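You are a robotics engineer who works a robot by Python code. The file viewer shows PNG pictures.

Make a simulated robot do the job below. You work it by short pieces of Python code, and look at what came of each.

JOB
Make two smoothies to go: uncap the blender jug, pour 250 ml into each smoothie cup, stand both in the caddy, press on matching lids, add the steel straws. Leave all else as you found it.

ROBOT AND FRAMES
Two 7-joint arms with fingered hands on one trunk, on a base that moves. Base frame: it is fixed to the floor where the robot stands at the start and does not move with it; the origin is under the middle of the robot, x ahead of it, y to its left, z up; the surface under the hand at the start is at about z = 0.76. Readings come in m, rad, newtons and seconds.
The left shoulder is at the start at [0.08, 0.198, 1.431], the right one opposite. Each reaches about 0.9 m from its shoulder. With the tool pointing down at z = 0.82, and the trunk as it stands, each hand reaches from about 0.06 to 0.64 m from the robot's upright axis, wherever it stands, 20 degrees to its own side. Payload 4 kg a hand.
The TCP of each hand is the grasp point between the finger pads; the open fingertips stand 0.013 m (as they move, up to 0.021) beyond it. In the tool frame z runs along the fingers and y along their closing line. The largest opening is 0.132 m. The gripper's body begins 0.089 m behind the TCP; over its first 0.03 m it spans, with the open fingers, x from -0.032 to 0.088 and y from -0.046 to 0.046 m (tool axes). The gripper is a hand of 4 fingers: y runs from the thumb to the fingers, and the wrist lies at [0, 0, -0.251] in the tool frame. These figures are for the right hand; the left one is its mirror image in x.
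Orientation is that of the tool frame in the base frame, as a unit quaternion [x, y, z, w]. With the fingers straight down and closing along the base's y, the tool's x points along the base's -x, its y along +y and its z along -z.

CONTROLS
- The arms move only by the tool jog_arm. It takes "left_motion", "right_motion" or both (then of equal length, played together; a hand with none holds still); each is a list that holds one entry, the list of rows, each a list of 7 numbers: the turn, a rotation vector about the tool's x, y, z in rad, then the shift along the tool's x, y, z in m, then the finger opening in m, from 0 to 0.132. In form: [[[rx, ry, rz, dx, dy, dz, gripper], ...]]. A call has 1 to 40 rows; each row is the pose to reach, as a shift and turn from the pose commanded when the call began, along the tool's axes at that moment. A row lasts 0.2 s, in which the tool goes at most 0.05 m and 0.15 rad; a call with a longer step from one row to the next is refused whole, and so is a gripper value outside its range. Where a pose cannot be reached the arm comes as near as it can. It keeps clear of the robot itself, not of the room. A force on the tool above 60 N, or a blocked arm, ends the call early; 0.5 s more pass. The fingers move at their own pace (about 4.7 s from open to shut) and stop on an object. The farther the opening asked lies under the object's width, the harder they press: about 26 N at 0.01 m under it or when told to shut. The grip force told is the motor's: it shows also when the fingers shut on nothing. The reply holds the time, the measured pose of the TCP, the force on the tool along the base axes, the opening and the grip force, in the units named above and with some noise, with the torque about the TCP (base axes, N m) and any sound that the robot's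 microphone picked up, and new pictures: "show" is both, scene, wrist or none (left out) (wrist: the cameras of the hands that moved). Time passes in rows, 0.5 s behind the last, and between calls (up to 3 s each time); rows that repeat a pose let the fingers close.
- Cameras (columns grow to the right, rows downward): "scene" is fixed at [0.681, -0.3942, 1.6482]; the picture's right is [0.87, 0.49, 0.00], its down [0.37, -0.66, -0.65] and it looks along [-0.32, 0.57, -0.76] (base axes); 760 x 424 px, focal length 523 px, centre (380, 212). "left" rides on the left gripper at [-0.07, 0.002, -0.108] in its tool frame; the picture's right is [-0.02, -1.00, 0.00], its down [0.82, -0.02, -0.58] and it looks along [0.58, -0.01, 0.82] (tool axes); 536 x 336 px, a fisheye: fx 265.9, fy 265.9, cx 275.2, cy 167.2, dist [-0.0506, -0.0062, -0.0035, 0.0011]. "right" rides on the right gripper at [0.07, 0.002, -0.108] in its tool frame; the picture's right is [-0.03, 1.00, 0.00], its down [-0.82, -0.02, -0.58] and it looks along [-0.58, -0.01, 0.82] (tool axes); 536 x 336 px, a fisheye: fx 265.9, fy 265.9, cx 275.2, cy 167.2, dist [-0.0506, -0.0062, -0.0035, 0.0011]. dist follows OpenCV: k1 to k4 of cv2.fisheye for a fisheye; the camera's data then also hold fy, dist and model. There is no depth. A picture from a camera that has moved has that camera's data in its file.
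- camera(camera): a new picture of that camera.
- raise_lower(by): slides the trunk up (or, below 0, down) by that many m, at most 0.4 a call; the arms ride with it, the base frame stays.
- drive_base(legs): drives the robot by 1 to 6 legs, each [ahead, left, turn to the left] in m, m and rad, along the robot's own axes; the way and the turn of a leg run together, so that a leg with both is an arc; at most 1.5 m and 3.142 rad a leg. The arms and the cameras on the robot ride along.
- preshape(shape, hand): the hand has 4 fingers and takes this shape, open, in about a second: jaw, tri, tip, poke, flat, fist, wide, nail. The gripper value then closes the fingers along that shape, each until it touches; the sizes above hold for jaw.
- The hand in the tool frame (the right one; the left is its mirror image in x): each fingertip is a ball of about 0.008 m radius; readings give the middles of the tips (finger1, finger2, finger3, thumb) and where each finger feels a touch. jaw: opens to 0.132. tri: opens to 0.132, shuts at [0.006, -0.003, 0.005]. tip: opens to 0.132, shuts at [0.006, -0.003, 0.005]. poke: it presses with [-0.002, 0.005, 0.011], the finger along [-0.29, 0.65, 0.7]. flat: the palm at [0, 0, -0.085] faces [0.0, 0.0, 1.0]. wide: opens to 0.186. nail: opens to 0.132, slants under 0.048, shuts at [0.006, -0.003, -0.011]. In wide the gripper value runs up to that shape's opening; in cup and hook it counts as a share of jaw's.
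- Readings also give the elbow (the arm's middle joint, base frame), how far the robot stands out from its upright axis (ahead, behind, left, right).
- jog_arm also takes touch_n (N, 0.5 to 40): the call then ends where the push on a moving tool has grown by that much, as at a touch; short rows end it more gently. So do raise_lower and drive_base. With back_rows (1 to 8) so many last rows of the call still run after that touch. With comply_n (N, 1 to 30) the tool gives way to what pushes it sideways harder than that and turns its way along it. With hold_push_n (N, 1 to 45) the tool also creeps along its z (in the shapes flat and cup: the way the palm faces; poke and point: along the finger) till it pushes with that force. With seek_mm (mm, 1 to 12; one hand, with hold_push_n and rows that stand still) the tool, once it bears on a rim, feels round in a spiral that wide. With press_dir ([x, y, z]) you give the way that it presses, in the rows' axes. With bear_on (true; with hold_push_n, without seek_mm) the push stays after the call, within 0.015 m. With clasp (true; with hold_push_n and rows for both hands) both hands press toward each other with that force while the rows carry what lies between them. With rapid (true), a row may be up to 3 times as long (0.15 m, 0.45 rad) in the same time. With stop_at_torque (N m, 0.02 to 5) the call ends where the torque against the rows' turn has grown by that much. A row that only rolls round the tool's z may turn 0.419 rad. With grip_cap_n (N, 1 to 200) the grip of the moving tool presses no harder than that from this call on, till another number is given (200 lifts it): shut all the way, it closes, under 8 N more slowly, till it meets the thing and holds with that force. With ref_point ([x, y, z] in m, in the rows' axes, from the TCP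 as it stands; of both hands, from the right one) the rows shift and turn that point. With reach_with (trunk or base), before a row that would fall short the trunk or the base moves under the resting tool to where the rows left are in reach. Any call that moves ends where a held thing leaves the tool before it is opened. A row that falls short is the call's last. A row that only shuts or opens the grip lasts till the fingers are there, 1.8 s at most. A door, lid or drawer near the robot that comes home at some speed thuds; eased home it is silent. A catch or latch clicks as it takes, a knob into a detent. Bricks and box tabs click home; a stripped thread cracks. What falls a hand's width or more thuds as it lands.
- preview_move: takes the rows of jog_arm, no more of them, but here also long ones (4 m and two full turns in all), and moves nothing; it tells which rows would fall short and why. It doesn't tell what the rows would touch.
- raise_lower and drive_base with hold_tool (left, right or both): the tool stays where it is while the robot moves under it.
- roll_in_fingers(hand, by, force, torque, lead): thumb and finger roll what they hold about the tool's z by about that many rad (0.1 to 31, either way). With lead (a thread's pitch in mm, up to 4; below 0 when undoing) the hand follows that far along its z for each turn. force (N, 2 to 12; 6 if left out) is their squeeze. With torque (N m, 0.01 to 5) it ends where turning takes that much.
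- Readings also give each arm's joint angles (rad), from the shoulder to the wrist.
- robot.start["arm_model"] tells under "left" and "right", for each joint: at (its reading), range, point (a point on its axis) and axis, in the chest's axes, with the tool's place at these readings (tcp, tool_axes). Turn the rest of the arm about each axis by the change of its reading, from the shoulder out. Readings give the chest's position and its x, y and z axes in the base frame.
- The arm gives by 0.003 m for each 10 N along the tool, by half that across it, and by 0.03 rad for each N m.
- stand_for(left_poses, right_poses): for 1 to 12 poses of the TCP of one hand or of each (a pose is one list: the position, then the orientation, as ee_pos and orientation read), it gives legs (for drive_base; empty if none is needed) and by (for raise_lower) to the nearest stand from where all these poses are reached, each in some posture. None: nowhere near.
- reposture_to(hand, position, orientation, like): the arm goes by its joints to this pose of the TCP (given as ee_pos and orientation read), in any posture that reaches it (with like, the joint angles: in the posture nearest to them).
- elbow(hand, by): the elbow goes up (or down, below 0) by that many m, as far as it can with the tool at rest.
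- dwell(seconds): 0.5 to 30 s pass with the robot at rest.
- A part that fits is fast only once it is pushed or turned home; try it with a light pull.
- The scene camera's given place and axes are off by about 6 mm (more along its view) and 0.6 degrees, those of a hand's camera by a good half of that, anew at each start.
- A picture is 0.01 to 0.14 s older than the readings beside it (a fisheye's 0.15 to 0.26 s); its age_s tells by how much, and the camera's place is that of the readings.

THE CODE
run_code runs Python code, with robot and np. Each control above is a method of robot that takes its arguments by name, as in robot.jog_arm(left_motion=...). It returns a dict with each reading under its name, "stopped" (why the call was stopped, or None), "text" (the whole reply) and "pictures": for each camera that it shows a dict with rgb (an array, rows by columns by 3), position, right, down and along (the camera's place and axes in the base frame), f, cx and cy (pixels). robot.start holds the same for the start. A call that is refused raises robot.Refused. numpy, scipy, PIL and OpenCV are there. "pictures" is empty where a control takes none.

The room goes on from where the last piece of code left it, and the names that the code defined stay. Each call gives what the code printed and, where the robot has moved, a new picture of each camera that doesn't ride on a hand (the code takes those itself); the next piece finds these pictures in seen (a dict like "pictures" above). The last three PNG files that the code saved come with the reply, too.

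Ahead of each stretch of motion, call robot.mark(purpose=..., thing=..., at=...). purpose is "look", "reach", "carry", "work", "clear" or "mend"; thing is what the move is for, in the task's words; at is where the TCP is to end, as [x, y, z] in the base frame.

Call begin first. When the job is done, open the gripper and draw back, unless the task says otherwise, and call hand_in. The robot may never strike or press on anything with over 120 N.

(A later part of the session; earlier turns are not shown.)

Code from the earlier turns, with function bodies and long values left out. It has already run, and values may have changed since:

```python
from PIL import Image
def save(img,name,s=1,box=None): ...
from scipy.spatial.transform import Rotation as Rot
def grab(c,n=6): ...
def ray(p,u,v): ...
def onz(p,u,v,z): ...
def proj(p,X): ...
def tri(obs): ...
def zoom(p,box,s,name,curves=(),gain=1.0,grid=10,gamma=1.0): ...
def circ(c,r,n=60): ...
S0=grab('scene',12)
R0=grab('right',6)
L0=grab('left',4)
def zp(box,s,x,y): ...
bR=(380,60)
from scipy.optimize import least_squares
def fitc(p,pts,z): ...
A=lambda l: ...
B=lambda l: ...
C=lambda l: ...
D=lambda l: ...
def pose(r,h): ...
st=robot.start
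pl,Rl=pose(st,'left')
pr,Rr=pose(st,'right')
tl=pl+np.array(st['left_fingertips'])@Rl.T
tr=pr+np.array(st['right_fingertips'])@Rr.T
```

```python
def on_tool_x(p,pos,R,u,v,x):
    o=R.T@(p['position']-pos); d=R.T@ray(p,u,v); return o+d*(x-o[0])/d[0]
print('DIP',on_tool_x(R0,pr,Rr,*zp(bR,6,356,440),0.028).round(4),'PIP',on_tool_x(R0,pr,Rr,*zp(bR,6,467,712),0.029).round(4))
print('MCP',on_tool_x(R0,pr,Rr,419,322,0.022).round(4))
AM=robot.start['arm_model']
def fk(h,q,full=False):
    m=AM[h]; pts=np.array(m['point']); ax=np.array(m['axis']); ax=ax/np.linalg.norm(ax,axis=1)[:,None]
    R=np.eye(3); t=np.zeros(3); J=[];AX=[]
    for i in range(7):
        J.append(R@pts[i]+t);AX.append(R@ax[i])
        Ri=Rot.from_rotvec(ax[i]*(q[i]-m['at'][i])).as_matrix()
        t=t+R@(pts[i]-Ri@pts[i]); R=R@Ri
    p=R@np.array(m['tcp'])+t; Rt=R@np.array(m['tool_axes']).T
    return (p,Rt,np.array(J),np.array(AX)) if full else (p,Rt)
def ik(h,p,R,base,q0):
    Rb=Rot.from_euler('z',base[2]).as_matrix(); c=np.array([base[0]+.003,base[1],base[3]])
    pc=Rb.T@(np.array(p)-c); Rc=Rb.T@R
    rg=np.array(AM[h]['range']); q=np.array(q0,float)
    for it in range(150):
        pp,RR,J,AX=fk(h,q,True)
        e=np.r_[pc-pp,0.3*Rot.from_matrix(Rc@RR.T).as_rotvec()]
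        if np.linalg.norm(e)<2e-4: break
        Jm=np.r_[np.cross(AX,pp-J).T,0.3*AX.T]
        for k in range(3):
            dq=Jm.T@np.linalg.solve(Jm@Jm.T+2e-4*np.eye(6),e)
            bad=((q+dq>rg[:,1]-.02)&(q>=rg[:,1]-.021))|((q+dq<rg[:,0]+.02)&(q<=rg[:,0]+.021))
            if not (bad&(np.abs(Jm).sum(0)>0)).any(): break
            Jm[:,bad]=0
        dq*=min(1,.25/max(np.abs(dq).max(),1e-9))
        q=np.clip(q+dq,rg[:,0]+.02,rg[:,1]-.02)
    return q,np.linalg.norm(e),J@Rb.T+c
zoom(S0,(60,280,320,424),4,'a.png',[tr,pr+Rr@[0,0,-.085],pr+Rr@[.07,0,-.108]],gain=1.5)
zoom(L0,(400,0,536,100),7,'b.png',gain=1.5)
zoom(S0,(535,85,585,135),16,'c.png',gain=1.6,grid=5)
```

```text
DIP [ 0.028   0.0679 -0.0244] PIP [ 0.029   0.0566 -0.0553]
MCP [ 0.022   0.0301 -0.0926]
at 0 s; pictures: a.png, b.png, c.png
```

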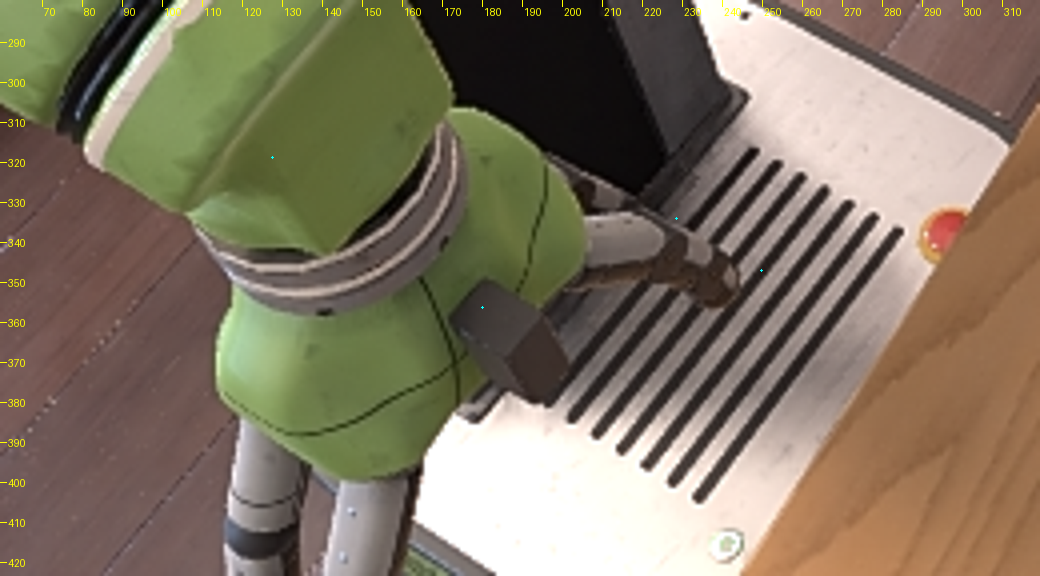

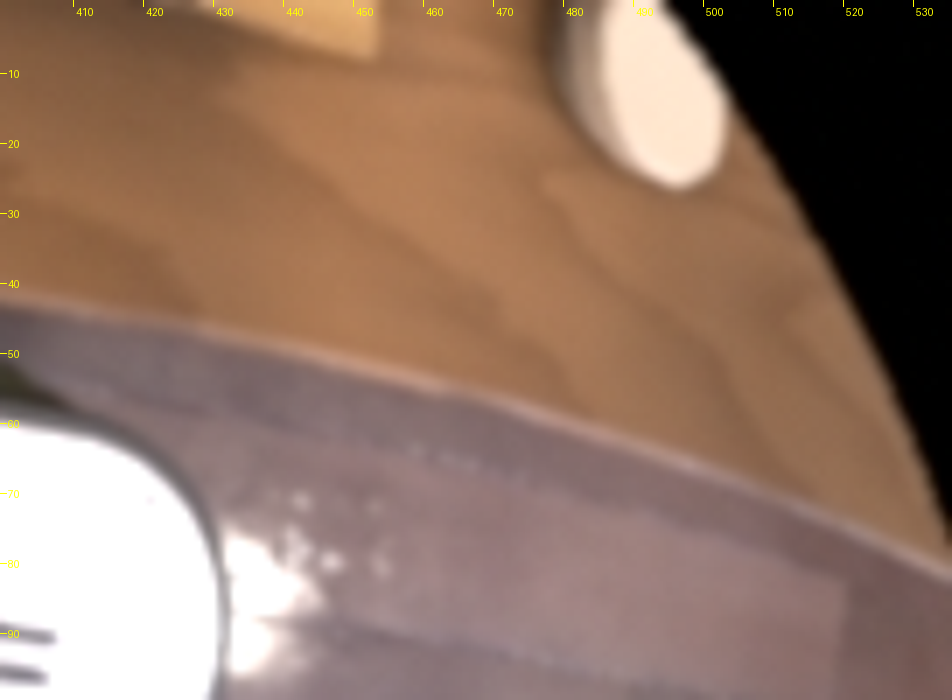

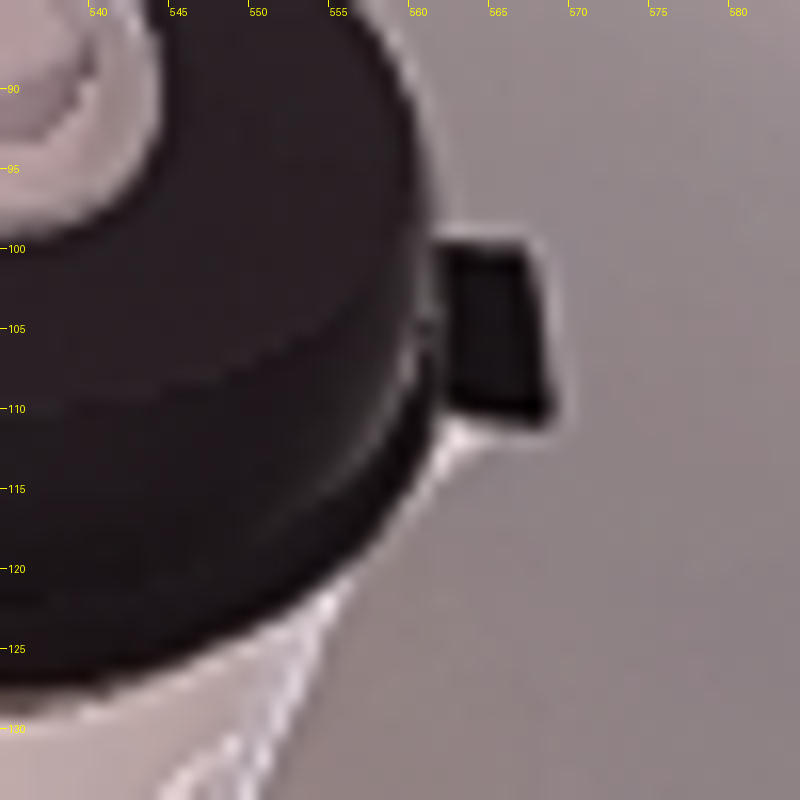

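```python
CAL={c:np.zeros(6) for c in ['scene','left','right']}
S0['cam']='scene';L0['cam']='left';R0['cam']='right'
def cor(p,c=None):
    c=CAL[p['cam']] if c is None else c
    raw=p.get('raw',p)
    M=np.stack([raw['right'],raw['down'],raw['along']],1); M2=M@Rot.from_rotvec(c[:3]).as_matrix()
    q=dict(p); q['raw']=raw; q['position']=raw['position']+M@c[3:]; q['right'],q['down'],q['along']=M2.T
    return q
KN=[];UN={}
E=lambda x,y:zp((330,20),8,x,y)
uv=proj(S0,tl); print(uv, proj(S0,tr))
for X,o in zip(tl,[E(633,660),E(510,620),E(222,941),E(353,992)]): KN.append((S0,X,o,0.7))
KN.append((S0,tr[1],zp((60,280),4,716,283),1.0))
UN['c1b']=[(S0,379,265.5),(R0,*zp(bR,6,718,252))]
UN['c2b']=[(S0,428.7,285.5),(R0,*zp(bR,6,648,538))]
UN['c2t']=[(S0,*zp((360,170),6,424,638)),(R0,*zp(bR,6,700,592))]
UN['c1t']=[(S0,*zp((360,170),6,116,521)),(R0,*zp(bR,6,779,298)),(L0,*zp((400,0),7,378,62))]
UN['white']=[(S0,*zp((350,280),6,111,142)),(R0,*zp(bR,6,552,335))]
UN['nut']=[(S0,*zp((360,170),6,701,536)),(R0,*zp(bR,6,751,700))]
UN['glid']=[(S0,*zp((530,180),5,320,141)),(R0,*zp(bR,6,845,933))]
UN['tBL']=[(S0,*zp((530,180),5,690,36)),(R0,*zp(bR,6,860,1032))]
UN['tFL']=[(S0,*E(876,781)),(L0,77.5,72.5)]
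ZP={'c1b':(.76,.004),'c2b':(.76,.004),'tBL':(.76,.004),'tFL':(.76,.004)}
def bundle(verbose=True):
    names=list(UN); cams=list(CAL)
    X0=[tri([(cor(p),u,v) for p,u,v in UN[n]])[0] for n in names]
    sg={'scene':np.r_[[.0105]*3,.006,.006,.01],'left':np.r_[[.006]*3,.003,.003,.005],'right':np.r_[[.006]*3,.003,.003,.005]}
    def res(x):
        cal={c:x[6*i:6*i+6] for i,c in enumerate(cams)}; r=[cal[c]/sg[c] for c in cams]; cache={}
        def cp(p):
            if id(p) not in cache: cache[id(p)]=cor(p,cal[p['cam']])
            return cache[id(p)]
        for p,X,o,s in KN: r.append((proj(cp(p),X)-o)/s)
        for i,n in enumerate(names):
            X=x[18+3*i:21+3*i]
            for p,u,v in UN[n]: r.append((proj(cp(p),X)-[u,v])/(0.5 if p['cam']=='scene' else 0.8))
            if n in ZP: r.append([(X[2]-ZP[n][0])/ZP[n][1]])
        return np.concatenate(r)
    s=least_squares(res,np.r_[np.concatenate([CAL[c] for c in cams]),np.concatenate(X0)],loss='soft_l1',f_scale=2,x_scale=.005)
    for i,c in enumerate(cams): CAL[c]=s.x[6*i:6*i+6]
    out={n:s.x[18+3*i:21+3*i] for i,n in enumerate(names)}
    if verbose:
        print({c:CAL[c].round(4) for c in cams},'cost',s.cost)
        for n in names: print(n,out[n].round(4),[tuple((proj(cor(p),out[n])-[u,v]).round(1).tolist()) for p,u,v in UN[n]])
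        print('known',[tuple((proj(cor(p),X)-o).round(1).tolist()) for p,X,o,s_ in KN])
    return out
PT=bundle()
zoom(L0,(100,85,180,190),8,'a.png',[tl],gain=1.8)
zoom(L0,(380,85,460,190),8,'b.png',[tl],gain=1.8)
zoom(R0,(100,100,180,205),8,'c.png',[tr],gain=1.8)
zoom(R0,(380,100,460,205),8,'d.png',[tr],gain=1.8)
def hcat(names,out):
    ims=[Image.open(n).copy() for n in names]; W=sum(i.width for i in ims); H=max(i.height for i in ims)
    o=Image.new('RGB',(W,H));x=0
    for i in ims: o.paste(i,(x,0)); x+=i.width
    import os
    for n in names: os.remove(n)
    o.save(out)
hcat(['a.png','b.png'],'l.png');hcat(['c.png','d.png'],'r.png')
```

```text
[[414.89989507  99.76103319]
 [399.52245885  94.96255757]
 [365.08750534 134.70873061]
 [380.89074614 140.73392185]] [[228.68323774 334.23632199]
 [249.91892017 347.00853321]
 [169.57654547 450.04011403]
 [146.83690598 434.63712122]]
{'scene': array([ 0.002 ,  0.0098, -0.0073,  0.0053, -0.003 ,  0.0035]), 'left': array([-0.0026, -0.0002, -0.0011, -0.0003,  0.0017,  0.0038]), 'right': array([ 0.0019, -0.0005, -0.0044, -0.0013, -0.002 ,  0.0022])} cost 5.205005458908321
c1b [0.3911 0.1555 0.7618] [(0.1, 0.1), (0.1, -0.3)]
c2b [0.501  0.1621 0.7624] [(0.1, -0.0), (-0.2, -0.2)]
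c2t [0.5009 0.1618 0.7975] [(-0.0, -0.1), (-0.3, 0.0)]
c1t [0.3916 0.1527 0.798 ] [(-0.0, -0.0), (-0.2, 0.2), (-0.1, 0.1)]
white [0.422  0.0566 0.7832] [(0.0, 0.0), (0.1, -0.0)]
nut [0.5616 0.2553 0.7821] [(-0.0, -0.0), (-0.2, 0.0)]
glid [0.7353 0.5175 0.7774] [(0.0, 0.2), (1.1, -0.0)]
tBL [0.872  0.6899 0.7597] [(-0.0, -0.0), (-0.2, 0.1)]
tFL [0.2963 0.6523 0.7605] [(0.1, 0.1), (0.0, 0.1)]
known [(-0.5, 0.2), (-0.4, 0.2), (0.5, -0.3), (-0.1, -0.5), (0.2, 0.2)]
at 0 s; pictures: l.png, r.png
```

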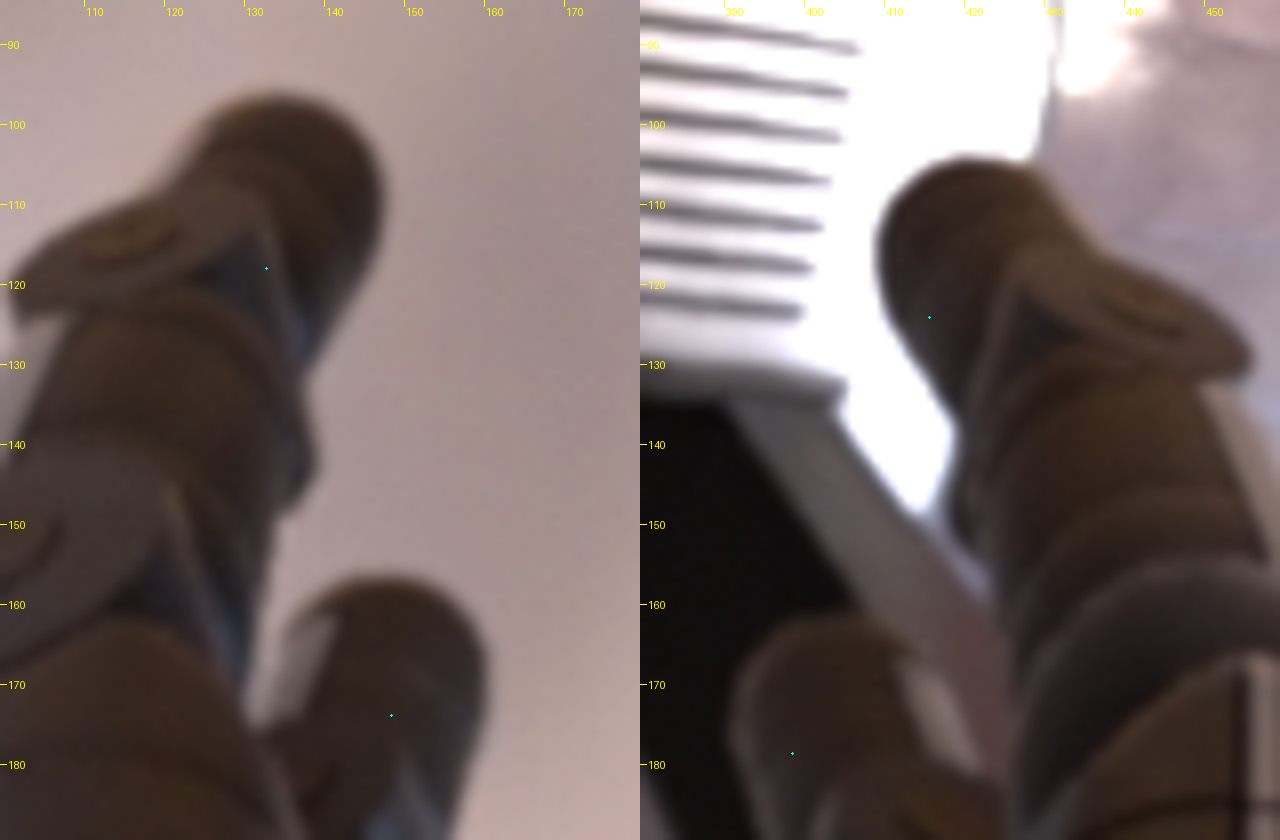

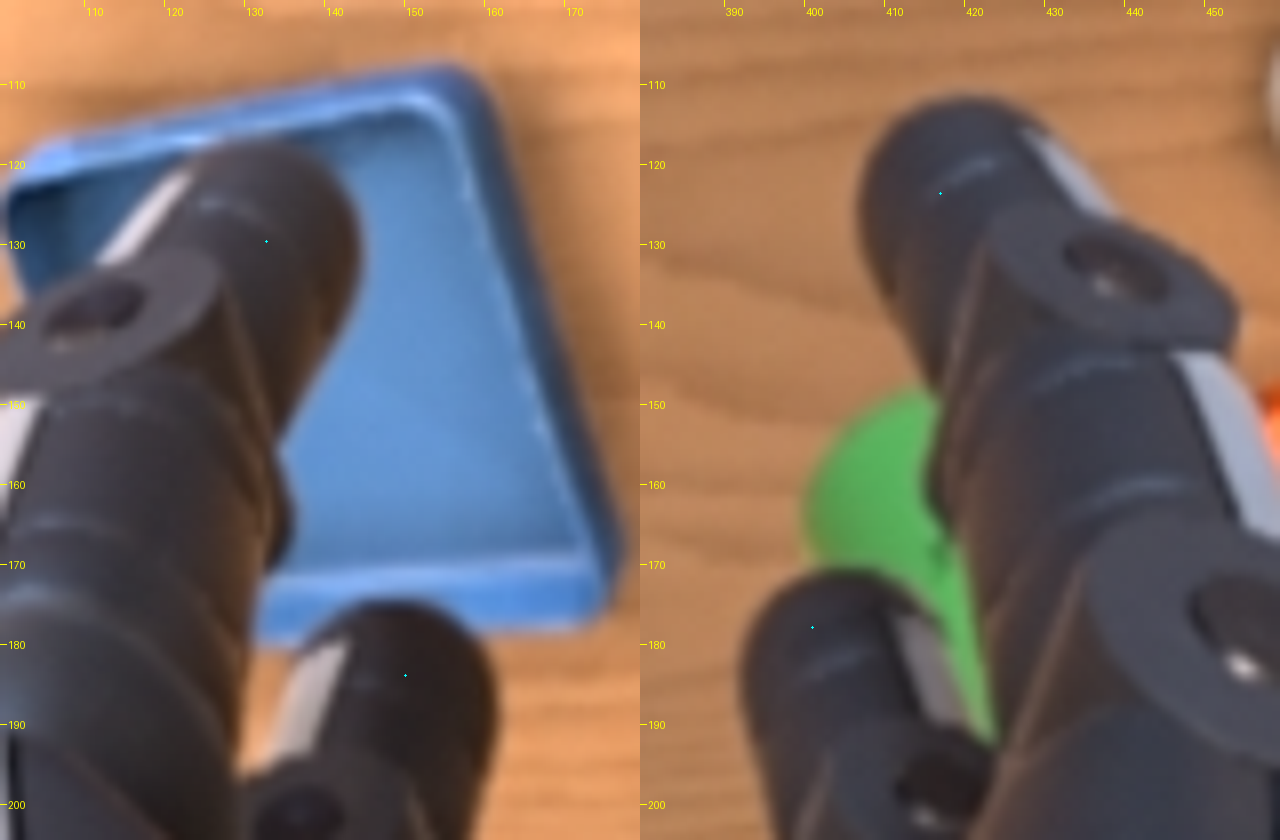

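```python
SIL=[]
def addsil(p,X,box,pts,off=0,s=8):
    for x,y in pts: SIL.append((p,X,zp(box,s,x-off,y)))
addsil(L0,tl[0],(100,85),[(285,91),(340,106),(375,150),(386,200),(235,104)])
addsil(L0,tl[1],(100,85),[(385,575),(440,590),(478,630),(488,680),(330,587)])
addsil(L0,tl[3],(380,85),[(972,157),(925,168),(888,205),(875,255),(1020,164)],640)
addsil(L0,tl[2],(380,85),[(835,615),(780,632),(742,670),(730,715)],640)
addsil(R0,tr[3],(100,100),[(255,138),(310,153),(350,195),(364,250)])
addsil(R0,tr[2],(100,100),[(400,597),(455,613),(490,655),(500,705)])
addsil(R0,tr[0],(380,100),[(970,95),(915,110),(872,152),(856,212),(1020,106)],640)
addsil(R0,tr[1],(380,100),[(845,568),(790,583),(752,622),(739,678)],640)
def bundle(verbose=True):
    names=list(UN); cams=list(CAL)
    X0=[tri([(cor(p),u,v) for p,u,v in UN[n]])[0] for n in names]
    sg={'scene':np.r_[[.0105]*3,.006,.006,.01],'left':np.r_[[.006]*3,.003,.003,.005],'right':np.r_[[.006]*3,.003,.003,.005]}
    def silr(q,X,o):
        d=ray(q,*o); w=X-q['position']; return np.linalg.norm(w-d*(w@d))-0.008
    def res(x):
        cal={c:x[6*i:6*i+6] for i,c in enumerate(cams)}; r=[cal[c]/sg[c] for c in cams]; cache={}
        def cp(p):
            if id(p) not in cache: cache[id(p)]=cor(p,cal[p['cam']])
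            return cache[id(p)]
        for p,X,o,s in KN: r.append((proj(cp(p),X)-o)/s)
        r.append([silr(cp(p),X,o)/0.0008 for p,X,o in SIL])
        for i,n in enumerate(names):
            X=x[18+3*i:21+3*i]
            for p,u,v in UN[n]: r.append((proj(cp(p),X)-[u,v])/(0.5 if p['cam']=='scene' else 0.8))
            if n in ZP: r.append([(X[2]-ZP[n][0])/ZP[n][1]])
        return np.concatenate(r)
    s=least_squares(res,np.r_[np.concatenate([CAL[c] for c in cams]),np.concatenate(X0)],loss='soft_l1',f_scale=2,x_scale=.005)
    for i,c in enumerate(cams): CAL[c]=s.x[6*i:6*i+6]
    out={n:s.x[18+3*i:21+3*i] for i,n in enumerate(names)}
    if verbose:
        print({c:CAL[c].round(4) for c in cams},'cost',s.cost)
        for n in names: print(n,out[n].round(4),[tuple((proj(cor(p),out[n])-[u,v]).round(1).tolist()) for p,u,v in UN[n]])
        print('known',[tuple((proj(cor(p),X)-o).round(1).tolist()) for p,X,o,s_ in KN])
        print('sil mm',np.round([1000*silr(cor(p),X,o) for p,X,o in SIL],1))
    return out
PT=bundle()
S=cor(S0)
print('ocup base',fitc(S,B([(780,410),(790,445),(830,477),(872,488),(915,478),(942,450),(850,360),(905,378)]),.762))
ocr=B([(823,180),(845,135),(915,113),(985,130),(1030,168),(1045,207),(1020,256),(955,276),(880,256),(838,220)])
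for z in [.88,.89]: print('ocup rim',fitc(S,ocr,z))
print('gcup base',fitc(S,C([(178,590),(192,635),(230,667),(280,678),(330,664),(365,630),(376,595)]),.762))
gcr=C([(162,375),(195,298),(290,260),(385,296),(434,390),(400,474),(305,511),(205,470)])
for z in [.88,.89]: print('gcup rim',fitc(S,gcr,z))
h1=B([(359,240),(385,195),(445,176),(510,196),(542,252),(515,298),(455,313),(390,293)]);h2=B([(239,448),(268,397),(330,377),(400,399),(433,458),(402,511),(340,528),(270,505)])
print('hole1',fitc(S,h1,.798));print('hole2',fitc(S,h2,.798))
print('olid',fitc(S,C([(346,250),(380,172),(468,139),(565,173),(606,262),(570,338),(480,370)]),.772))
print('glid',fitc(S,D([(216,148),(240,106),(290,93),(360,113),(404,175),(380,216),(330,228),(255,204)]),.772))
print('jug base',fitc(S,A([(266,840),(280,885),(330,935),(400,962),(600,905),(612,865)]),.762))
for z in [1.0,1.02]: print('lid top',fitc(S,A([(378,185),(420,115),(560,75),(720,103),(820,180),(852,260),(800,325),(660,352),(520,325),(420,260)]),z))
for z in [.98,1.0]: print('lid flange',fitc(S,A([(321,275),(345,345),(430,420),(540,465),(650,480),(760,455),(835,400),(861,335),(342,205)]),z))
for n,uv,z in [('wall',(200,188),0),('wall',(355,249),0),('edge',(250,420),.76)]: print(n,onz(S,*uv,z).round(3))
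print('wallL',onz(cor(L0),203,46,0),onz(cor(L0),236,245,0))
for n,q,z in [('tabL',(280,263),.985),('tabR',(900,320),.985),('htop1',(156,345),.94),('htop2',(149,388),.94),('hbot',(108,662),.835),('hbot',(108,662),.845)]:
    print(n,onz(S,*A([q])[0],z).round(3))
```

```text
{'scene': array([ 0.0024,  0.0102, -0.0079,  0.005 , -0.0026,  0.0036]), 'left': array([-0.002 ,  0.0014, -0.0015, -0.0021,  0.0021,  0.004 ]), 'right': array([ 0.0034,  0.0004, -0.0043, -0.0009, -0.0018,  0.0034])} cost 9.592911676282164
c1b [0.3912 0.1559 0.7616] [(0.1, 0.1), (0.1, -0.2)]
c2b [0.5009 0.1626 0.7619] [(0.1, -0.0), (-0.2, -0.2)]
c2t [0.5009 0.1623 0.797 ] [(-0.0, -0.1), (-0.3, 0.0)]
c1t [0.3916 0.1535 0.7972] [(0.1, -0.0), (-0.2, 0.1), (-0.0, 0.2)]
white [0.4221 0.057  0.7828] [(0.0, 0.0), (0.1, -0.0)]
nut [0.5615 0.2561 0.7814] [(-0.0, -0.0), (-0.1, 0.0)]
glid [0.7354 0.519  0.7765] [(0.0, 0.2), (1.1, -0.0)]
tBL [0.8722 0.6914 0.7592] [(-0.0, -0.0), (-0.1, 0.2)]
tFL [0.2957 0.6539 0.7599] [(0.1, -0.0), (0.1, 0.0)]
known [(-0.5, 0.3), (-0.4, 0.3), (0.5, -0.3), (-0.1, -0.4), (0.0, 0.1)]
sil mm [ 0.2  0.6  0.5  0.4 -0.3 -0.3 -0.4 -0.3 -0.5  0.2 -0.1 -0.  -0.2 -0.5
  0.2 -0.1  0.1  0.4  0.4  0.1  0.1 -0.  -0.2 -0.1  0.2  0.2  0.1  0.4
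  0.4  0.6  0.5  0.3 -1.  -0.8 -0.4 -0.1]
ocup base [5.900e-01 3.452e-01 7.620e-01 2.870e-02 4.000e-04]
ocup rim [5.894e-01 3.505e-01 8.800e-01 3.600e-02 2.000e-04]
ocup rim [5.906e-01 3.409e-01 8.900e-01 3.550e-02 2.000e-04]
gcup base [ 5.316e-01 -3.600e-02  7.620e-01  2.930e-02  3.000e-04]
gcup rim [ 5.311e-01 -3.190e-02  8.800e-01  3.600e-02  5.000e-04]
gcup rim [ 5.331e-01 -3.650e-02  8.900e-01  3.560e-02  5.000e-04]
hole1 [4.366e-01 3.192e-01 7.980e-01 3.270e-02 2.000e-04]
hole2 [4.425e-01 2.152e-01 7.980e-01 3.240e-02 3.000e-04]
olid [5.375e-01 8.520e-02 7.720e-01 4.040e-02 3.000e-04]
glid [7.342e-01 5.114e-01 7.720e-01 4.020e-02 7.000e-04]
jug base [5.243e-01 5.133e-01 7.620e-01 5.810e-02 7.000e-04]
lid top [0.5204 0.545  1.     0.0677 0.0011]
lid top [0.5255 0.5162 1.02   0.0656 0.0011]
lid flange [0.5231 0.526  0.98   0.0789 0.0011]
lid flange [0.5279 0.4986 1.     0.0766 0.0011]
wall [-0.727  0.596  0.   ]
wall [0.02  0.646 0.   ]
edge [ 0.356 -0.221  0.76 ]
wallL [0.18854377 0.65202143 0.        ] [-1.04453158  0.58343912  0.        ]
tabL [0.439 0.491 0.985]
tabR [0.607 0.557 0.985]
htop1 [0.405 0.493 0.94 ]
htop2 [0.412 0.472 0.94 ]
hbot [0.415 0.464 0.835]
hbot [0.419 0.454 0.845]
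at 0 s; pictures: none, as the robot has not moved
```

```python
rad=np.radians
Rz=lambda a:Rot.from_euler('z',a,degrees=True).as_matrix()
Ry=lambda a:Rot.from_euler('y',a,degrees=True).as_matrix()
D0=np.diag([-1.,1,-1])
Rdown=lambda yaw:Rz(yaw)@D0
Rfwd=lambda psi,pitch=0:Rz(psi)@Ry(-(90-pitch))@D0
dirv=lambda a:np.array([np.cos(rad(a)),np.sin(rad(a)),0])
def tilt(az,phi): return Rot.from_rotvec(dirv(az+90)*rad(phi)).as_matrix()
def follow(h,base,q,wps,verbose=False):
    Rb=Rot.from_euler('z',base[2]).as_matrix(); p,R=fk(h,q); p=Rb@p+[base[0]+.003,base[1],base[3]]; R=Rb@R
    rg=np.array(AM[h]['range']); out=[]
    for nm,p2,R2 in wps:
        p2=np.array(p2); rv=Rot.from_matrix(R2@R.T).as_rotvec(); n=int(max(np.linalg.norm(p2-p)/.04,np.linalg.norm(rv)/.15))+1; em=0
        for k in range(1,n+1):
            q,e,J=ik(h,p+(p2-p)*k/n,Rot.from_rotvec(rv*k/n).as_matrix()@R,base,q); em=max(em,e)
        p,R=p2,R2; m=np.min(np.minimum(q-rg[:,0],rg[:,1]-q)); out.append((em,m))
        if verbose: print(f'{nm:10s} err {em:.3f} q',q.round(2),'elb',J[3].round(2))
    return q,np.array(out)
JUG=np.array([.525,.514,.76])
ql=np.array(st['left_joint angles']); qr=np.array(st['right_joint angles'])
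WL=[('pre',[.42,.39,.90],Rfwd(50)),('grasp',[.525,.514,.89],Rfwd(50)),('lift',[.49,.45,1.0],Rfwd(40)),
    ('pourO60',[.49,.44,.93],tilt(-45,60)@Rfwd(35)),('pourO',[.51,.42,.97],tilt(-45,80)@Rfwd(35)),('up',[.48,.35,1.0],tilt(-50,30)@Rfwd(30)),
    ('pourG',[.50,.08,.97],tilt(-75,88)@Rfwd(5)),('up',[.46,.25,1.0],Rfwd(40)),('back',[.495,.52,.89],Rfwd(75)),('out',[.47,.41,.9],Rfwd(75)),
    ('ocup+',[.55,.345,1.0],Rdown(0)),('ocup',[.59,.345,.86],Rdown(-60)),('h1',[.437,.319,.87],Rdown(-90)),('glid',[.734,.511,.78],Rdown(-60)),('h2',[.44,.215,.9],Rdown(-90))]
WR=[('above',[.525,.514,1.09],Rdown(55)),('lid',[.525,.514,1.01],Rdown(55)),('turn',[.525,.514,1.01],Rdown(5)),('up',[.525,.514,1.08],Rdown(5)),('down',[.44,-.17,.8],Rdown(5)),
    ('gcup',[.532,-.035,.86],Rdown(60)),('h2',[.44,.215,.87],Rdown(90)),('olid',[.5375,.085,.78],Rdown(60)),('h1',[.437,.319,.9],Rdown(60)),('straw',[.7,.06,.92],Rdown(10)),('sup',[.7,.06,1.1],Rdown(10)),('h1',[.437,.319,1.1],Rdown(50))]
for b in [(.12,.17,rad(10),1.33),(.14,.17,rad(15),1.33),(.10,.2,rad(15),1.36)]:
    print(b); follow('left',b,ql,WL,True); follow('right',b,qr,WR,True)
```

```text
(0.12, 0.17, np.float64(0.17453292519943295), 1.33)
pre        err 0.181 q [-0.48 -0.63 -0.03  2.34 -0.83 -1.18  2.98] elb [0.   0.43 1.04]
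grasp      err 0.162 q [-0.13 -0.44 -0.03  2.07 -0.99 -0.85  2.98] elb [0.05 0.37 1.01]
lift       err 0.092 q [-0.45 -0.57 -0.03  2.4  -0.94 -1.11  2.98] elb [0.02 0.42 1.03]
pourO60    err 0.059 q [-0.81 -0.41 -0.23  2.16 -0.96 -1.58  2.59] elb [0.06 0.46 1.02]
pourO      err 0.000 q [-0.84 -0.32 -0.17  2.2  -0.84 -1.74  2.12] elb [0.09 0.44 1.01]
up         err 0.016 q [-1.13 -0.3  -0.34  2.39 -0.87 -1.84  2.98] elb [0.1  0.48 1.01]
pourG      err 0.001 q [-1.49  0.19 -0.2   1.75 -0.76 -1.96  2.08] elb [0.18 0.31 1.  ]
up         err 0.154 q [-1.22 -0.1  -0.07  2.33 -0.84 -2.01  2.98] elb [0.16 0.39 0.99]
back       err 0.167 q [-0.19 -0.28 -0.07  2.15 -0.81 -1.41  2.98] elb [0.1  0.38 1.  ]
out        err 0.218 q [-0.55 -0.21 -0.07  2.23 -0.76 -1.83  2.98] elb [0.12 0.39 0.99]
ocup+      err 0.186 q [-0.26 -0.46  1.64  0.85  1.19 -2.74  2.84] elb [0.26 0.37 1.15]
ocup       err 0.000 q [-0.25 -0.04  0.68  1.24  0.92 -2.42  1.53] elb [0.29 0.37 1.05]
h1         err 0.000 q [-0.39 -0.58  0.82  1.74  1.06 -2.6   1.28] elb [0.15 0.38 1.03]
glid       err 0.007 q [ 0.06  1.15 -0.24  0.27  0.39 -1.37  0.68] elb [0.45 0.45 1.16]
h2         err 0.209 q [-0.71  1.42 -0.43  0.05  0.56 -1.8   1.1 ] elb [0.45 0.21 1.24]
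above      err 0.000 q [-0.89  0.93  0.59  0.45  2.09  2.59  0.62] elb [0.38 0.26 1.26]
lid        err 0.000 q [-0.89  0.85  0.41  0.61  2.24  2.4   0.77] elb [0.38 0.25 1.2 ]
turn       err 0.000 q [-0.89  0.89  0.28  0.73  2.19  2.46  1.6 ] elb [0.38 0.25 1.19]
up         err 0.000 q [-0.89  0.94  0.45  0.62  2.02  2.67  1.42] elb [0.38 0.26 1.24]
down       err 0.000 q [ 0.84 -0.82  1.06  1.42  2.46  2.04  0.14] elb [0.2  0.02 1.06]
gcup       err 0.000 q [ 0.26 -0.79  1.29  1.29  2.34  2.24 -0.36] elb [ 0.23 -0.01  1.08]
h2         err 0.000 q [-0.66 -0.75  1.26  1.31  2.3   2.31 -0.01] elb [ 0.24 -0.01  1.08]
olid       err 0.000 q [-0.13 -0.57  0.98  1.22  2.48  2.    0.17] elb [ 0.25 -0.01  1.05]
h1         err 0.000 q [-0.85 -0.37  1.18  1.09  2.19  2.46  0.59] elb [0.28 0.06 1.08]
straw      err 0.000 q [0.02 0.03 1.03 0.83 2.22 2.41 0.63] elb [0.4  0.01 1.11]
sup        err 0.000 q [0.02 0.18 1.64 0.24 1.86 2.84 0.27] elb [0.42 0.02 1.24]
h1         err 0.069 q [-0.85 -0.33  1.64  0.86  1.86  2.84  0.44] elb [0.3  0.09 1.16]
(0.14, 0.17, np.float64(0.2617993877991494), 1.33)
pre        err 0.184 q [-0.59 -0.61 -0.04  2.35 -0.82 -1.22  2.98] elb [0.01 0.44 1.04]
grasp      err 0.164 q [-0.22 -0.44 -0.04  2.09 -0.98 -0.86  2.98] elb [0.05 0.38 1.01]
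lift       err 0.094 q [-0.56 -0.56 -0.04  2.41 -0.93 -1.13  2.98] elb [0.02 0.43 1.03]
pourO60    err 0.061 q [-0.92 -0.4  -0.24  2.16 -0.95 -1.61  2.6 ] elb [0.06 0.46 1.02]
pourO      err 0.000 q [-0.94 -0.32 -0.17  2.2  -0.83 -1.76  2.13] elb [0.09 0.44 1.01]
up         err 0.018 q [-1.23 -0.29 -0.34  2.4  -0.86 -1.85  2.98] elb [0.1  0.48 1.01]
pourG      err 0.002 q [-1.58  0.2  -0.2   1.75 -0.76 -1.96  2.08] elb [0.19 0.31 1.  ]
up         err 0.155 q [-1.32 -0.08 -0.09  2.34 -0.84 -2.02  2.98] elb [0.17 0.39 0.99]
back       err 0.169 q [-0.29 -0.27 -0.09  2.17 -0.81 -1.42  2.98] elb [0.1  0.38 1.  ]
out        err 0.220 q [-0.65 -0.19 -0.09  2.24 -0.76 -1.84  2.98] elb [0.13 0.4  0.99]
ocup+      err 0.188 q [-0.36 -0.46  1.64  0.85  1.19 -2.75  2.86] elb [0.26 0.37 1.15]
ocup       err 0.000 q [-0.35 -0.04  0.68  1.26  0.93 -2.43  1.54] elb [0.29 0.37 1.05]
h1         err 0.000 q [-0.49 -0.58  0.81  1.75  1.07 -2.61  1.3 ] elb [0.15 0.39 1.03]
glid       err 0.005 q [-0.04  1.09 -0.21  0.33  0.41 -1.42  0.71] elb [0.46 0.45 1.17]
h2         err 0.209 q [-0.81  1.42 -0.43  0.05  0.56 -1.8   1.11] elb [0.45 0.21 1.24]
above      err 0.000 q [-0.85  0.75  0.83  0.43  2.    2.69  0.58] elb [0.4  0.25 1.24]
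lid        err 0.000 q [-0.85  0.67  0.62  0.64  2.15  2.51  0.73] elb [0.39 0.25 1.19]
turn       err 0.000 q [-0.85  0.71  0.47  0.79  2.07  2.61  1.53] elb [0.39 0.25 1.17]
up         err 0.000 q [-0.85  0.76  0.69  0.6   1.89  2.81  1.34] elb [0.4  0.26 1.22]
down       err 0.000 q [ 1.05 -0.9   1.08  1.46  2.48  2.01  0.03] elb [0.22 0.05 1.07]
gcup       err 0.000 q [ 0.39 -0.94  1.3   1.41  2.36  2.21 -0.39] elb [0.23 0.01 1.09]
h2         err 0.000 q [-0.64 -0.87  1.26  1.43  2.3   2.3   0.07] elb [ 0.25 -0.02  1.08]
olid       err 0.000 q [-0.05 -0.71  1.    1.33  2.49  1.98  0.18] elb [ 0.25 -0.01  1.05]
h1         err 0.000 q [-0.83 -0.49  1.23  1.18  2.18  2.47  0.65] elb [0.3  0.05 1.08]
straw      err 0.000 q [ 0.12 -0.16  1.16  0.91  2.19  2.46  0.58] elb [0.4  0.02 1.1 ]
sup        err 0.032 q [0.12 0.06 1.64 0.37 1.86 2.84 0.26] elb [0.44 0.02 1.22]
h1         err 0.078 q [-0.83 -0.56  1.64  1.13  1.86  2.84  0.51] elb [0.31 0.07 1.14]
(0.1, 0.2, np.float64(0.2617993877991494), 1.36)
pre        err 0.195 q [-0.73 -0.43 -0.07  2.24 -0.78 -1.38  2.98] elb [0.02 0.46 1.04]
grasp      err 0.177 q [-0.32 -0.3  -0.07  1.99 -0.94 -0.95  2.98] elb [0.05 0.42 1.03]
lift       err 0.112 q [-0.63 -0.4  -0.07  2.29 -0.9  -1.21  2.98] elb [0.03 0.45 1.04]
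pourO60    err 0.071 q [-0.91 -0.25 -0.22  1.95 -0.96 -1.6   2.63] elb [0.06 0.46 1.03]
pourO      err 0.000 q [-0.94 -0.17 -0.17  1.99 -0.85 -1.74  2.18] elb [0.09 0.44 1.02]
up         err 0.017 q [-1.17 -0.15 -0.34  2.21 -0.9  -1.76  2.98] elb [0.08 0.47 1.03]
pourG      err 0.001 q [-1.51  0.33 -0.23  1.5  -0.82 -1.83  2.13] elb [0.16 0.31 1.04]
up         err 0.161 q [-1.24  0.06 -0.29  2.29 -0.82 -1.87  2.98] elb [0.13 0.41 1.02]
back       err 0.186 q [-0.36 -0.08 -0.29  2.14 -0.79 -1.44  2.98] elb [0.09 0.42 1.02]
out        err 0.236 q [-0.68 -0.02 -0.29  2.21 -0.75 -1.79  2.98] elb [0.11 0.42 1.02]
ocup+      err 0.204 q [-0.42 -0.25  1.47  0.72  1.01 -2.53  2.73] elb [0.26 0.39 1.17]
ocup       err 0.000 q [-0.4   0.08  0.73  0.91  0.73 -2.13  1.4 ] elb [0.29 0.39 1.1 ]
h1         err 0.000 q [-0.55 -0.52  0.95  1.41  0.85 -2.32  1.14] elb [0.15 0.41 1.08]
glid       err 0.046 q [-0.1   1.15 -0.26  0.23  0.34 -1.28  0.7 ] elb [0.41 0.46 1.17]
h2         err 0.164 q [-0.82  1.41 -0.43  0.05  0.5  -1.65  1.06] elb [0.4  0.24 1.27]
above      err 0.000 q [-0.76  0.67  0.8   0.54  2.02  2.67  0.51] elb [0.37 0.26 1.25]
lid        err 0.000 q [-0.76  0.62  0.56  0.72  2.19  2.46  0.68] elb [0.37 0.26 1.19]
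turn       err 0.000 q [-0.76  0.67  0.42  0.85  2.13  2.54  1.49] elb [0.37 0.26 1.18]
up         err 0.000 q [-0.76  0.69  0.65  0.7   1.92  2.78  1.29] elb [0.38 0.27 1.23]
down       err 0.000 q [ 1.02 -0.62  0.9   1.34  2.49  1.98  0.07] elb [0.22 0.04 1.07]
gcup       err 0.000 q [ 0.47 -0.67  1.12  1.3   2.38  2.18 -0.45] elb [0.23 0.03 1.09]
h2         err 0.000 q [-0.46 -0.76  1.1   1.45  2.34  2.23 -0.07] elb [0.21 0.01 1.09]
olid       err 0.000 q [ 0.08 -0.51  0.83  1.25  2.52  1.92  0.08] elb [0.24 0.03 1.07]
h1         err 0.000 q [-0.69 -0.45  1.06  1.26  2.23  2.4   0.56] elb [0.26 0.07 1.09]
straw      err 0.000 q [0.2  0.06 0.89 0.9  2.27 2.34 0.59] elb [0.4  0.04 1.12]
sup        err 0.000 q [0.2  0.11 1.53 0.42 1.86 2.84 0.18] elb [0.41 0.04 1.24]
h1         err 0.055 q [-0.69 -0.6   1.64  1.13  1.86  2.84  0.37] elb [0.27 0.09 1.17]
at 0 s; pictures: none, as the robot has not moved
```

```python
def sols(h,p,R,base,n=60,seed=0):
    rng=np.random.default_rng(seed); out=[]
    for i in range(n):
        q0=np.r_[0,-.5,rng.uniform(.3,1.2),1.6,rng.uniform(-2.7,2.7,3)]
        q,e,J=ik(h,p,R,base,q0)
        if e<1e-3 and all(np.abs(q[4:]-o[4:]).max()>.7 for o in out): out.append(q)
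    return out
for b in [(.10,.15,rad(10),1.33),(.10,.10,rad(15),1.33)]:
  print('=====',b)
  for q in sols('left',WL[0][1],WL[0][2],b):
    print(q.round(2)); follow('left',b,q,WL[:-1],True)
```

```text
===== (0.1, 0.15, np.float64(0.17453292519943295), 1.33)
[-1.14 -0.43  0.09  1.67 -0.66 -2.31 -2.05]
pre        err 0.000 q [-1.14 -0.43  0.09  1.67 -0.66 -2.31 -2.05] elb [0.09 0.43 1.01]
grasp      err 0.000 q [-0.34 -0.36  0.1   1.57 -1.37 -1.25 -2.51] elb [0.08 0.37 1.  ]
lift       err 0.000 q [-0.61 -0.67  0.25  2.01 -1.19 -1.34 -2.79] elb [0.02 0.42 1.03]
pourO60    err 0.048 q [-0.71 -1.13  1.64  0.39 -1.28 -1.55 -2.98] elb [0.11 0.38 1.13]
pourO      err 0.124 q [-1.   -1.13  1.64  0.36 -0.95 -1.98 -2.98] elb [0.12 0.39 1.13]
up         err 0.102 q [-1.05 -1.13  1.64  0.73 -0.98 -1.81 -2.76] elb [0.12 0.39 1.13]
pourG      err 0.162 q [-1.72 -0.59  1.64  0.05 -0.47 -2.41 -2.98] elb [0.15 0.29 1.14]
up         err 0.125 q [-1.32 -0.86  1.59  0.56 -0.63 -2.32 -1.99] elb [0.15 0.35 1.12]
back       err 0.000 q [-0.45 -0.52  1.23  0.3  -0.94 -1.93 -1.96] elb [0.2  0.34 1.08]
out        err 0.000 q [-0.81 -0.43  1.16  0.34 -0.45 -2.44 -1.68] elb [0.2  0.32 1.08]
ocup+      err 0.138 q [-0.34  0.46 -0.43  2.24  1.3  -2.84 -2.98] elb [0.26 0.34 1.01]
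ocup       err 0.357 q [-0.89 -0.12  0.49  1.61  1.05 -2.84 -2.98] elb [0.2  0.31 1.02]
h1         err 0.343 q [-1.85 -0.97  0.22  2.55  0.85 -2.84 -2.98] elb [0.17 0.58 1.09]
glid       err 0.480 q [-1.85 -1.13 -0.43  2.55 -0.37 -1.54 -2.98] elb [0.18 0.68 1.22]
[-1.14 -0.79  0.84  1.14  0.84  2.29 -0.44]
pre        err 0.000 q [-1.14 -0.79  0.84  1.14  0.84  2.29 -0.44] elb [0.1  0.42 1.05]
grasp      err 0.000 q [-0.34 -0.65  0.73  1.13  1.01  1.27  0.06] elb [0.09 0.37 1.03]
lift       err 0.000 q [-0.61 -1.07  0.96  1.54  1.13  1.34 -0.22] elb [0.03 0.41 1.08]
pourO60    err 0.000 q [-0.65 -1.1   1.11  1.29  1.23  1.35 -1.18] elb [0.05 0.41 1.09]
pourO      err 0.000 q [-0.71 -1.1   1.28  1.23  1.27  1.51 -1.72] elb [0.07 0.4  1.1 ]
up         err 0.000 q [-1.03 -1.11  1.1   1.49  1.14  1.68 -0.94] elb [0.07 0.45 1.09]
pourG      err 0.000 q [-1.42 -0.48  1.19  0.77  1.18  1.8  -2.02] elb [0.17 0.3  1.08]
up         err 0.000 q [-1.32 -0.66  1.04  1.13  0.72  2.34 -0.81] elb [0.14 0.36 1.05]
back       err 0.000 q [-0.45 -0.41  0.73  0.9   0.95  1.93 -0.28] elb [0.17 0.35 1.03]
out        err 0.000 q [-0.81 -0.35  0.79  0.79  0.73  2.49 -0.61] elb [0.18 0.33 1.04]
ocup+      err 0.000 q [-0.21 -0.37  1.64  0.73  2.03  2.65 -2.65] elb [0.26 0.35 1.16]
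ocup       err 0.030 q [-0.26 -0.24  1.64  0.05  2.58  1.7  -2.98] elb [0.28 0.35 1.17]
h1         err 0.106 q [-0.65 -1.13  1.64  1.    2.44  1.7  -2.98] elb [0.11 0.38 1.13]
glid       err 0.188 q [ 0.02  1.28 -0.3   0.05  2.73  1.12 -2.98] elb [0.47 0.43 1.24]
===== (0.1, 0.1, np.float64(0.2617993877991494), 1.33)
[-0.98 -0.61  0.33  1.57 -0.93 -1.94 -2.22]
pre        err 0.000 q [-0.98 -0.61  0.33  1.57 -0.93 -1.94 -2.22] elb [0.05 0.38 1.02]
grasp      err 0.000 q [-0.22 -0.43  0.34  1.39 -1.54 -1.01 -2.51] elb [0.08 0.31 1.01]
lift       err 0.000 q [-0.4  -0.82  0.54  1.82 -1.33 -0.97 -2.85] elb [-0.    0.33  1.04]
pourO60    err 0.050 q [-0.41 -1.13  1.64  0.37 -1.74 -1.18 -2.98] elb [0.09 0.32 1.13]
pourO      err 0.121 q [-0.14 -1.13  1.64  0.34 -2.29 -1.02 -2.98] elb [0.09 0.31 1.13]
up         err 0.107 q [-0.91 -1.13  1.64  0.69 -1.18 -1.56 -2.83] elb [0.1  0.33 1.13]
pourG      err 0.162 q [-1.71 -0.7   1.64  0.05 -0.68 -2.23 -2.98] elb [0.13 0.26 1.13]
up         err 0.125 q [-1.27 -1.01  1.58  0.72 -0.81 -2.11 -2.14] elb [0.12 0.33 1.12]
back       err 0.000 q [-0.37 -0.48  1.17  0.35 -1.11 -1.73 -2.08] elb [0.19 0.3  1.07]
out        err 0.000 q [-0.74 -0.47  1.15  0.41 -0.69 -2.2  -1.88] elb [0.18 0.28 1.07]
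ocup+      err 0.157 q [-0.34  0.53 -0.43  2.15  1.31 -2.84 -2.98] elb [0.27 0.3  1.02]
ocup       err 0.388 q [-0.89 -0.08  0.49  1.55  1.04 -2.84 -2.98] elb [0.2  0.26 1.02]
h1         err 0.386 q [-1.85 -0.71 -0.38  2.55  0.88 -2.84 -2.98] elb [0.13 0.55 1.09]
glid       err 0.528 q [-1.85 -1.13 -0.43  2.08 -0.84 -1.1  -2.97] elb [0.13 0.63 1.22]
[-0.98 -0.82  0.75  1.26  0.95  1.94 -0.25]
pre        err 0.000 q [-0.98 -0.82  0.75  1.26  0.95  1.94 -0.25] elb [0.05 0.38 1.05]
grasp      err 0.000 q [-0.22 -0.58  0.67  1.14  1.    1.03  0.17] elb [0.09 0.31 1.03]
lift       err 0.000 q [-0.4  -1.04  0.92  1.56  1.2   0.98 -0.09] elb [0.   0.33 1.07]
pourO60    err 0.000 q [-0.44 -1.09  1.11  1.28  1.27  1.01 -1.08] elb [0.02 0.33 1.09]
pourO      err 0.000 q [-0.56 -1.12  1.31  1.21  1.34  1.21 -1.63] elb [0.05 0.34 1.1 ]
up         err 0.000 q [-0.85 -1.12  1.01  1.59  1.25  1.33 -0.83] elb [0.02 0.39 1.09]
pourG      err 0.000 q [-1.41 -0.63  1.18  0.95  1.23  1.67 -2.  ] elb [0.14 0.29 1.07]
up         err 0.000 q [-1.27 -0.74  0.97  1.29  0.85  2.12 -0.68] elb [0.11 0.35 1.05]
back       err 0.000 q [-0.37 -0.36  0.67  0.92  1.    1.72 -0.19] elb [0.16 0.31 1.02]
out        err 0.000 q [-0.74 -0.37  0.73  0.89  0.85  2.22 -0.47] elb [0.16 0.3  1.03]
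ocup+      err 0.000 q [-0.18 -0.27  1.63  0.6   2.1   2.57 -2.69] elb [0.26 0.32 1.17]
ocup       err 0.051 q [-0.28 -0.17  1.57  0.05  2.57  1.65 -2.98] elb [0.27 0.31 1.17]
h1         err 0.131 q [-0.64 -1.13  1.64  0.96  2.42  1.6  -2.98] elb [0.09 0.33 1.13]
glid       err 0.254 q [-0.01  1.39 -0.43  0.05  2.74  1.03 -2.98] elb [0.44 0.39 1.21]
at 0 s; pictures: none, as the robot has not moved
```

```python
b0=(-.0026,0,.002,1.43)
bA=(.05,.15,rad(15),1.35)
def rel(p,R,b,b2):
    Ra=Rz(np.degrees(b[2])); Rb=Rz(np.degrees(b2[2]))
    return Rb@Ra.T@(np.array(p)-[b[0],b[1],b[3]])+[b2[0],b2[1],b2[3]], Rb@Ra.T@R
pw,Rw=np.array([.36,.345,.96]),Rfwd(42,0)
p1,R1=rel(pw,Rw,bA,b0); print(p1)
for seed in [[-1.1,-.8,.8,1.3,.9,2,-.4],[-1.1,-1.1,.6,1.9,.9,2,-.4],[-1.1,-.5,.1,2.,.9,2,-.4]]:
    q1,e,J=ik('left',p1,R1,b0,seed); print(q1.round(2),e)
    for s in np.linspace(0,1,11):
        p,R,J,_=fk('left',ql+(q1-ql)*s,True); p=p+[0,0,1.43]
        d=p1-pl; t=np.clip((p-pl)@d/(d@d),0,1)
        print('  ',p.round(2),R[:,2].round(2),'off',np.linalg.norm(p-pl-t*d).round(2),'elb',(J[3]+[0,0,1.43]).round(2))
q1,e,J=ik('left',p1,R1,b0,[-1.1,-.8,.8,1.3,.9,2,-.4])
follow('left',bA,q1,WL[:10],True); follow('right',bA,qr,WR,True)
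```

```text
[0.34708978 0.10882123 1.04      ]
[-1.36 -0.81  0.85  1.29  0.79  2.3  -0.59] 5.1009686814149955e-06
   [0.28 0.36 0.96] [ 0.  0. -1.] off 0.0 elb [0.05 0.17 1.15]
   [0.39 0.28 0.96] [ 0.32 -0.15 -0.93] off 0.09 elb [0.04 0.18 1.15]
   [0.47 0.19 0.99] [ 0.58 -0.3  -0.76] off 0.15 elb [0.03 0.19 1.15]
   [0.52 0.11 1.03] [ 0.76 -0.41 -0.51] off 0.18 elb [0.03 0.19 1.15]
   [0.55 0.05 1.08] [ 0.87 -0.44 -0.24] off 0.21 elb [0.02 0.21 1.15]
   [0.54 0.02 1.13] [ 0.92 -0.39  0.  ] off 0.23 elb [0.02 0.22 1.15]
   [0.52 0.01 1.15] [ 0.95 -0.26  0.19] off 0.23 elb [0.03 0.23 1.15]
   [0.49 0.02 1.16] [ 0.96 -0.08  0.28] off 0.21 elb [0.03 0.24 1.15]
   [0.45 0.04 1.14] [0.95 0.12 0.27] off 0.16 elb [0.04 0.26 1.15]
   [0.4  0.08 1.1 ] [0.94 0.31 0.17] off 0.09 elb [0.05 0.27 1.15]
   [0.35 0.11 1.04] [ 0.89  0.45 -0.  ] off 0.0 elb [0.06 0.28 1.15]
[-1.36 -0.69  0.61  1.47  0.78  2.3  -0.66] 2.5414301490528522e-06
   [0.28 0.36 0.96] [ 0.  0. -1.] off 0.0 elb [0.05 0.17 1.15]
   [0.39 0.28 0.96] [ 0.33 -0.15 -0.93] off 0.09 elb [0.04 0.18 1.15]
   [0.48 0.19 0.99] [ 0.59 -0.3  -0.75] off 0.15 elb [0.03 0.19 1.14]
   [0.53 0.11 1.04] [ 0.77 -0.4  -0.5 ] off 0.18 elb [0.03 0.19 1.14]
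   [0.55 0.05 1.09] [ 0.87 -0.44 -0.22] off 0.21 elb [0.02 0.21 1.14]
   [0.54 0.02 1.13] [ 0.92 -0.38  0.03] off 0.23 elb [0.02 0.22 1.14]
   [0.52 0.01 1.16] [ 0.94 -0.25  0.22] off 0.24 elb [0.02 0.23 1.14]
   [0.49 0.02 1.17] [ 0.95 -0.07  0.32] off 0.21 elb [0.03 0.25 1.13]
   [0.45 0.05 1.15] [0.94 0.13 0.3 ] off 0.16 elb [0.04 0.26 1.13]
   [0.4  0.08 1.1 ] [0.93 0.32 0.19] off 0.09 elb [0.05 0.27 1.13]
   [0.35 0.11 1.04] [ 0.89  0.45 -0.  ] off 0.0 elb [0.06 0.28 1.13]
[-1.36 -0.42  0.07  1.82  0.75  2.31 -0.74] 3.454664278430495e-06
   [0.28 0.36 0.96] [ 0.  0. -1.] off 0.0 elb [0.05 0.17 1.15]
   [0.39 0.28 0.96] [ 0.33 -0.14 -0.93] off 0.09 elb [0.04 0.18 1.14]
   [0.48 0.19 0.99] [ 0.6  -0.29 -0.75] off 0.15 elb [0.03 0.18 1.13]
   [0.53 0.11 1.03] [ 0.78 -0.4  -0.48] off 0.18 elb [0.02 0.19 1.13]
   [0.54 0.05 1.09] [ 0.88 -0.43 -0.19] off 0.21 elb [0.02 0.21 1.12]
   [0.54 0.02 1.14] [ 0.92 -0.38  0.08] off 0.23 elb [0.02 0.22 1.12]
   [0.51 0.01 1.17] [ 0.93 -0.25  0.27] off 0.23 elb [0.02 0.23 1.12]
   [0.48 0.03 1.18] [ 0.93 -0.06  0.37] off 0.21 elb [0.02 0.25 1.11]
   [0.44 0.05 1.16] [0.93 0.15 0.35] off 0.16 elb [0.03 0.26 1.11]
   [0.4  0.08 1.11] [0.92 0.33 0.22] off 0.09 elb [0.04 0.28 1.11]
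   [0.35 0.11 1.04] [ 0.89  0.45 -0.  ] off 0.0 elb [0.06 0.29 1.11]
pre        err 0.000 q [-1.   -0.54  0.67  1.06  0.94  1.96 -0.27] elb [0.06 0.38 1.04]
grasp      err 0.000 q [-0.4  -0.34  0.58  0.95  1.    1.24  0.1 ] elb [0.1  0.36 1.04]
lift       err 0.000 q [-0.58 -0.79  0.87  1.38  1.18  1.2  -0.21] elb [0.01 0.38 1.07]
pourO60    err 0.000 q [-0.61 -0.8   1.01  1.12  1.27  1.21 -1.18] elb [0.03 0.38 1.08]
pourO      err 0.000 q [-0.68 -0.79  1.17  1.05  1.31  1.37 -1.71] elb [0.06 0.37 1.09]
up         err 0.000 q [-0.91 -0.87  1.03  1.33  1.23  1.4  -0.87] elb [0.03 0.4  1.08]
pourG      err 0.000 q [-1.35 -0.3   1.05  0.68  1.25  1.57 -1.9 ] elb [0.12 0.28 1.09]
up         err 0.000 q [-1.23 -0.45  0.89  1.04  0.89  2.04 -0.6 ] elb [0.1  0.34 1.06]
back       err 0.000 q [-0.5  -0.06  0.54  0.66  0.96  1.88 -0.17] elb [0.17 0.34 1.05]
out        err 0.000 q [-0.8  -0.01  0.56  0.6   0.85  2.3  -0.4 ] elb [0.18 0.3  1.06]
above      err 0.000 q [-0.74  1.25  0.12  0.46  2.3   2.31  0.76] elb [0.36 0.26 1.3 ]
lid        err 0.000 q [-0.74  1.25 -0.05  0.47  2.45  2.05  0.92] elb [0.36 0.26 1.27]
turn       err 0.000 q [-0.74  1.27 -0.12  0.52  2.45  2.06  1.79] elb [0.36 0.26 1.27]
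up         err 0.000 q [-0.74  1.27  0.    0.56  2.29  2.32  1.63] elb [0.36 0.26 1.29]
down       err 0.000 q [ 0.78 -0.52  0.76  1.45  2.43  2.09  0.25] elb [ 0.17 -0.02  1.05]
gcup       err 0.000 q [ 0.3  -0.43  0.97  1.28  2.31  2.29 -0.35] elb [ 0.23 -0.02  1.07]
h2         err 0.000 q [-0.47 -0.43  0.97  1.31  2.27  2.35 -0.14] elb [0.22 0.01 1.07]
olid       err 0.000 q [-0.03 -0.23  0.66  1.19  2.48  2.    0.15] elb [ 0.24 -0.    1.05]
h1         err 0.000 q [-0.66 -0.1   0.86  1.14  2.2   2.45  0.5 ] elb [0.26 0.08 1.09]
straw      err 0.000 q [0.11 0.38 0.59 0.85 2.3  2.3  0.71] elb [0.4  0.01 1.13]
sup        err 0.000 q [0.11 0.45 1.16 0.45 1.86 2.84 0.27] elb [0.42 0.02 1.24]
h1         err 0.029 q [-0.66 -0.08  1.64  0.52  1.86  2.84  0.34] elb [0.27 0.1  1.22]
at 0 s; pictures: none, as the robot has not moved
```

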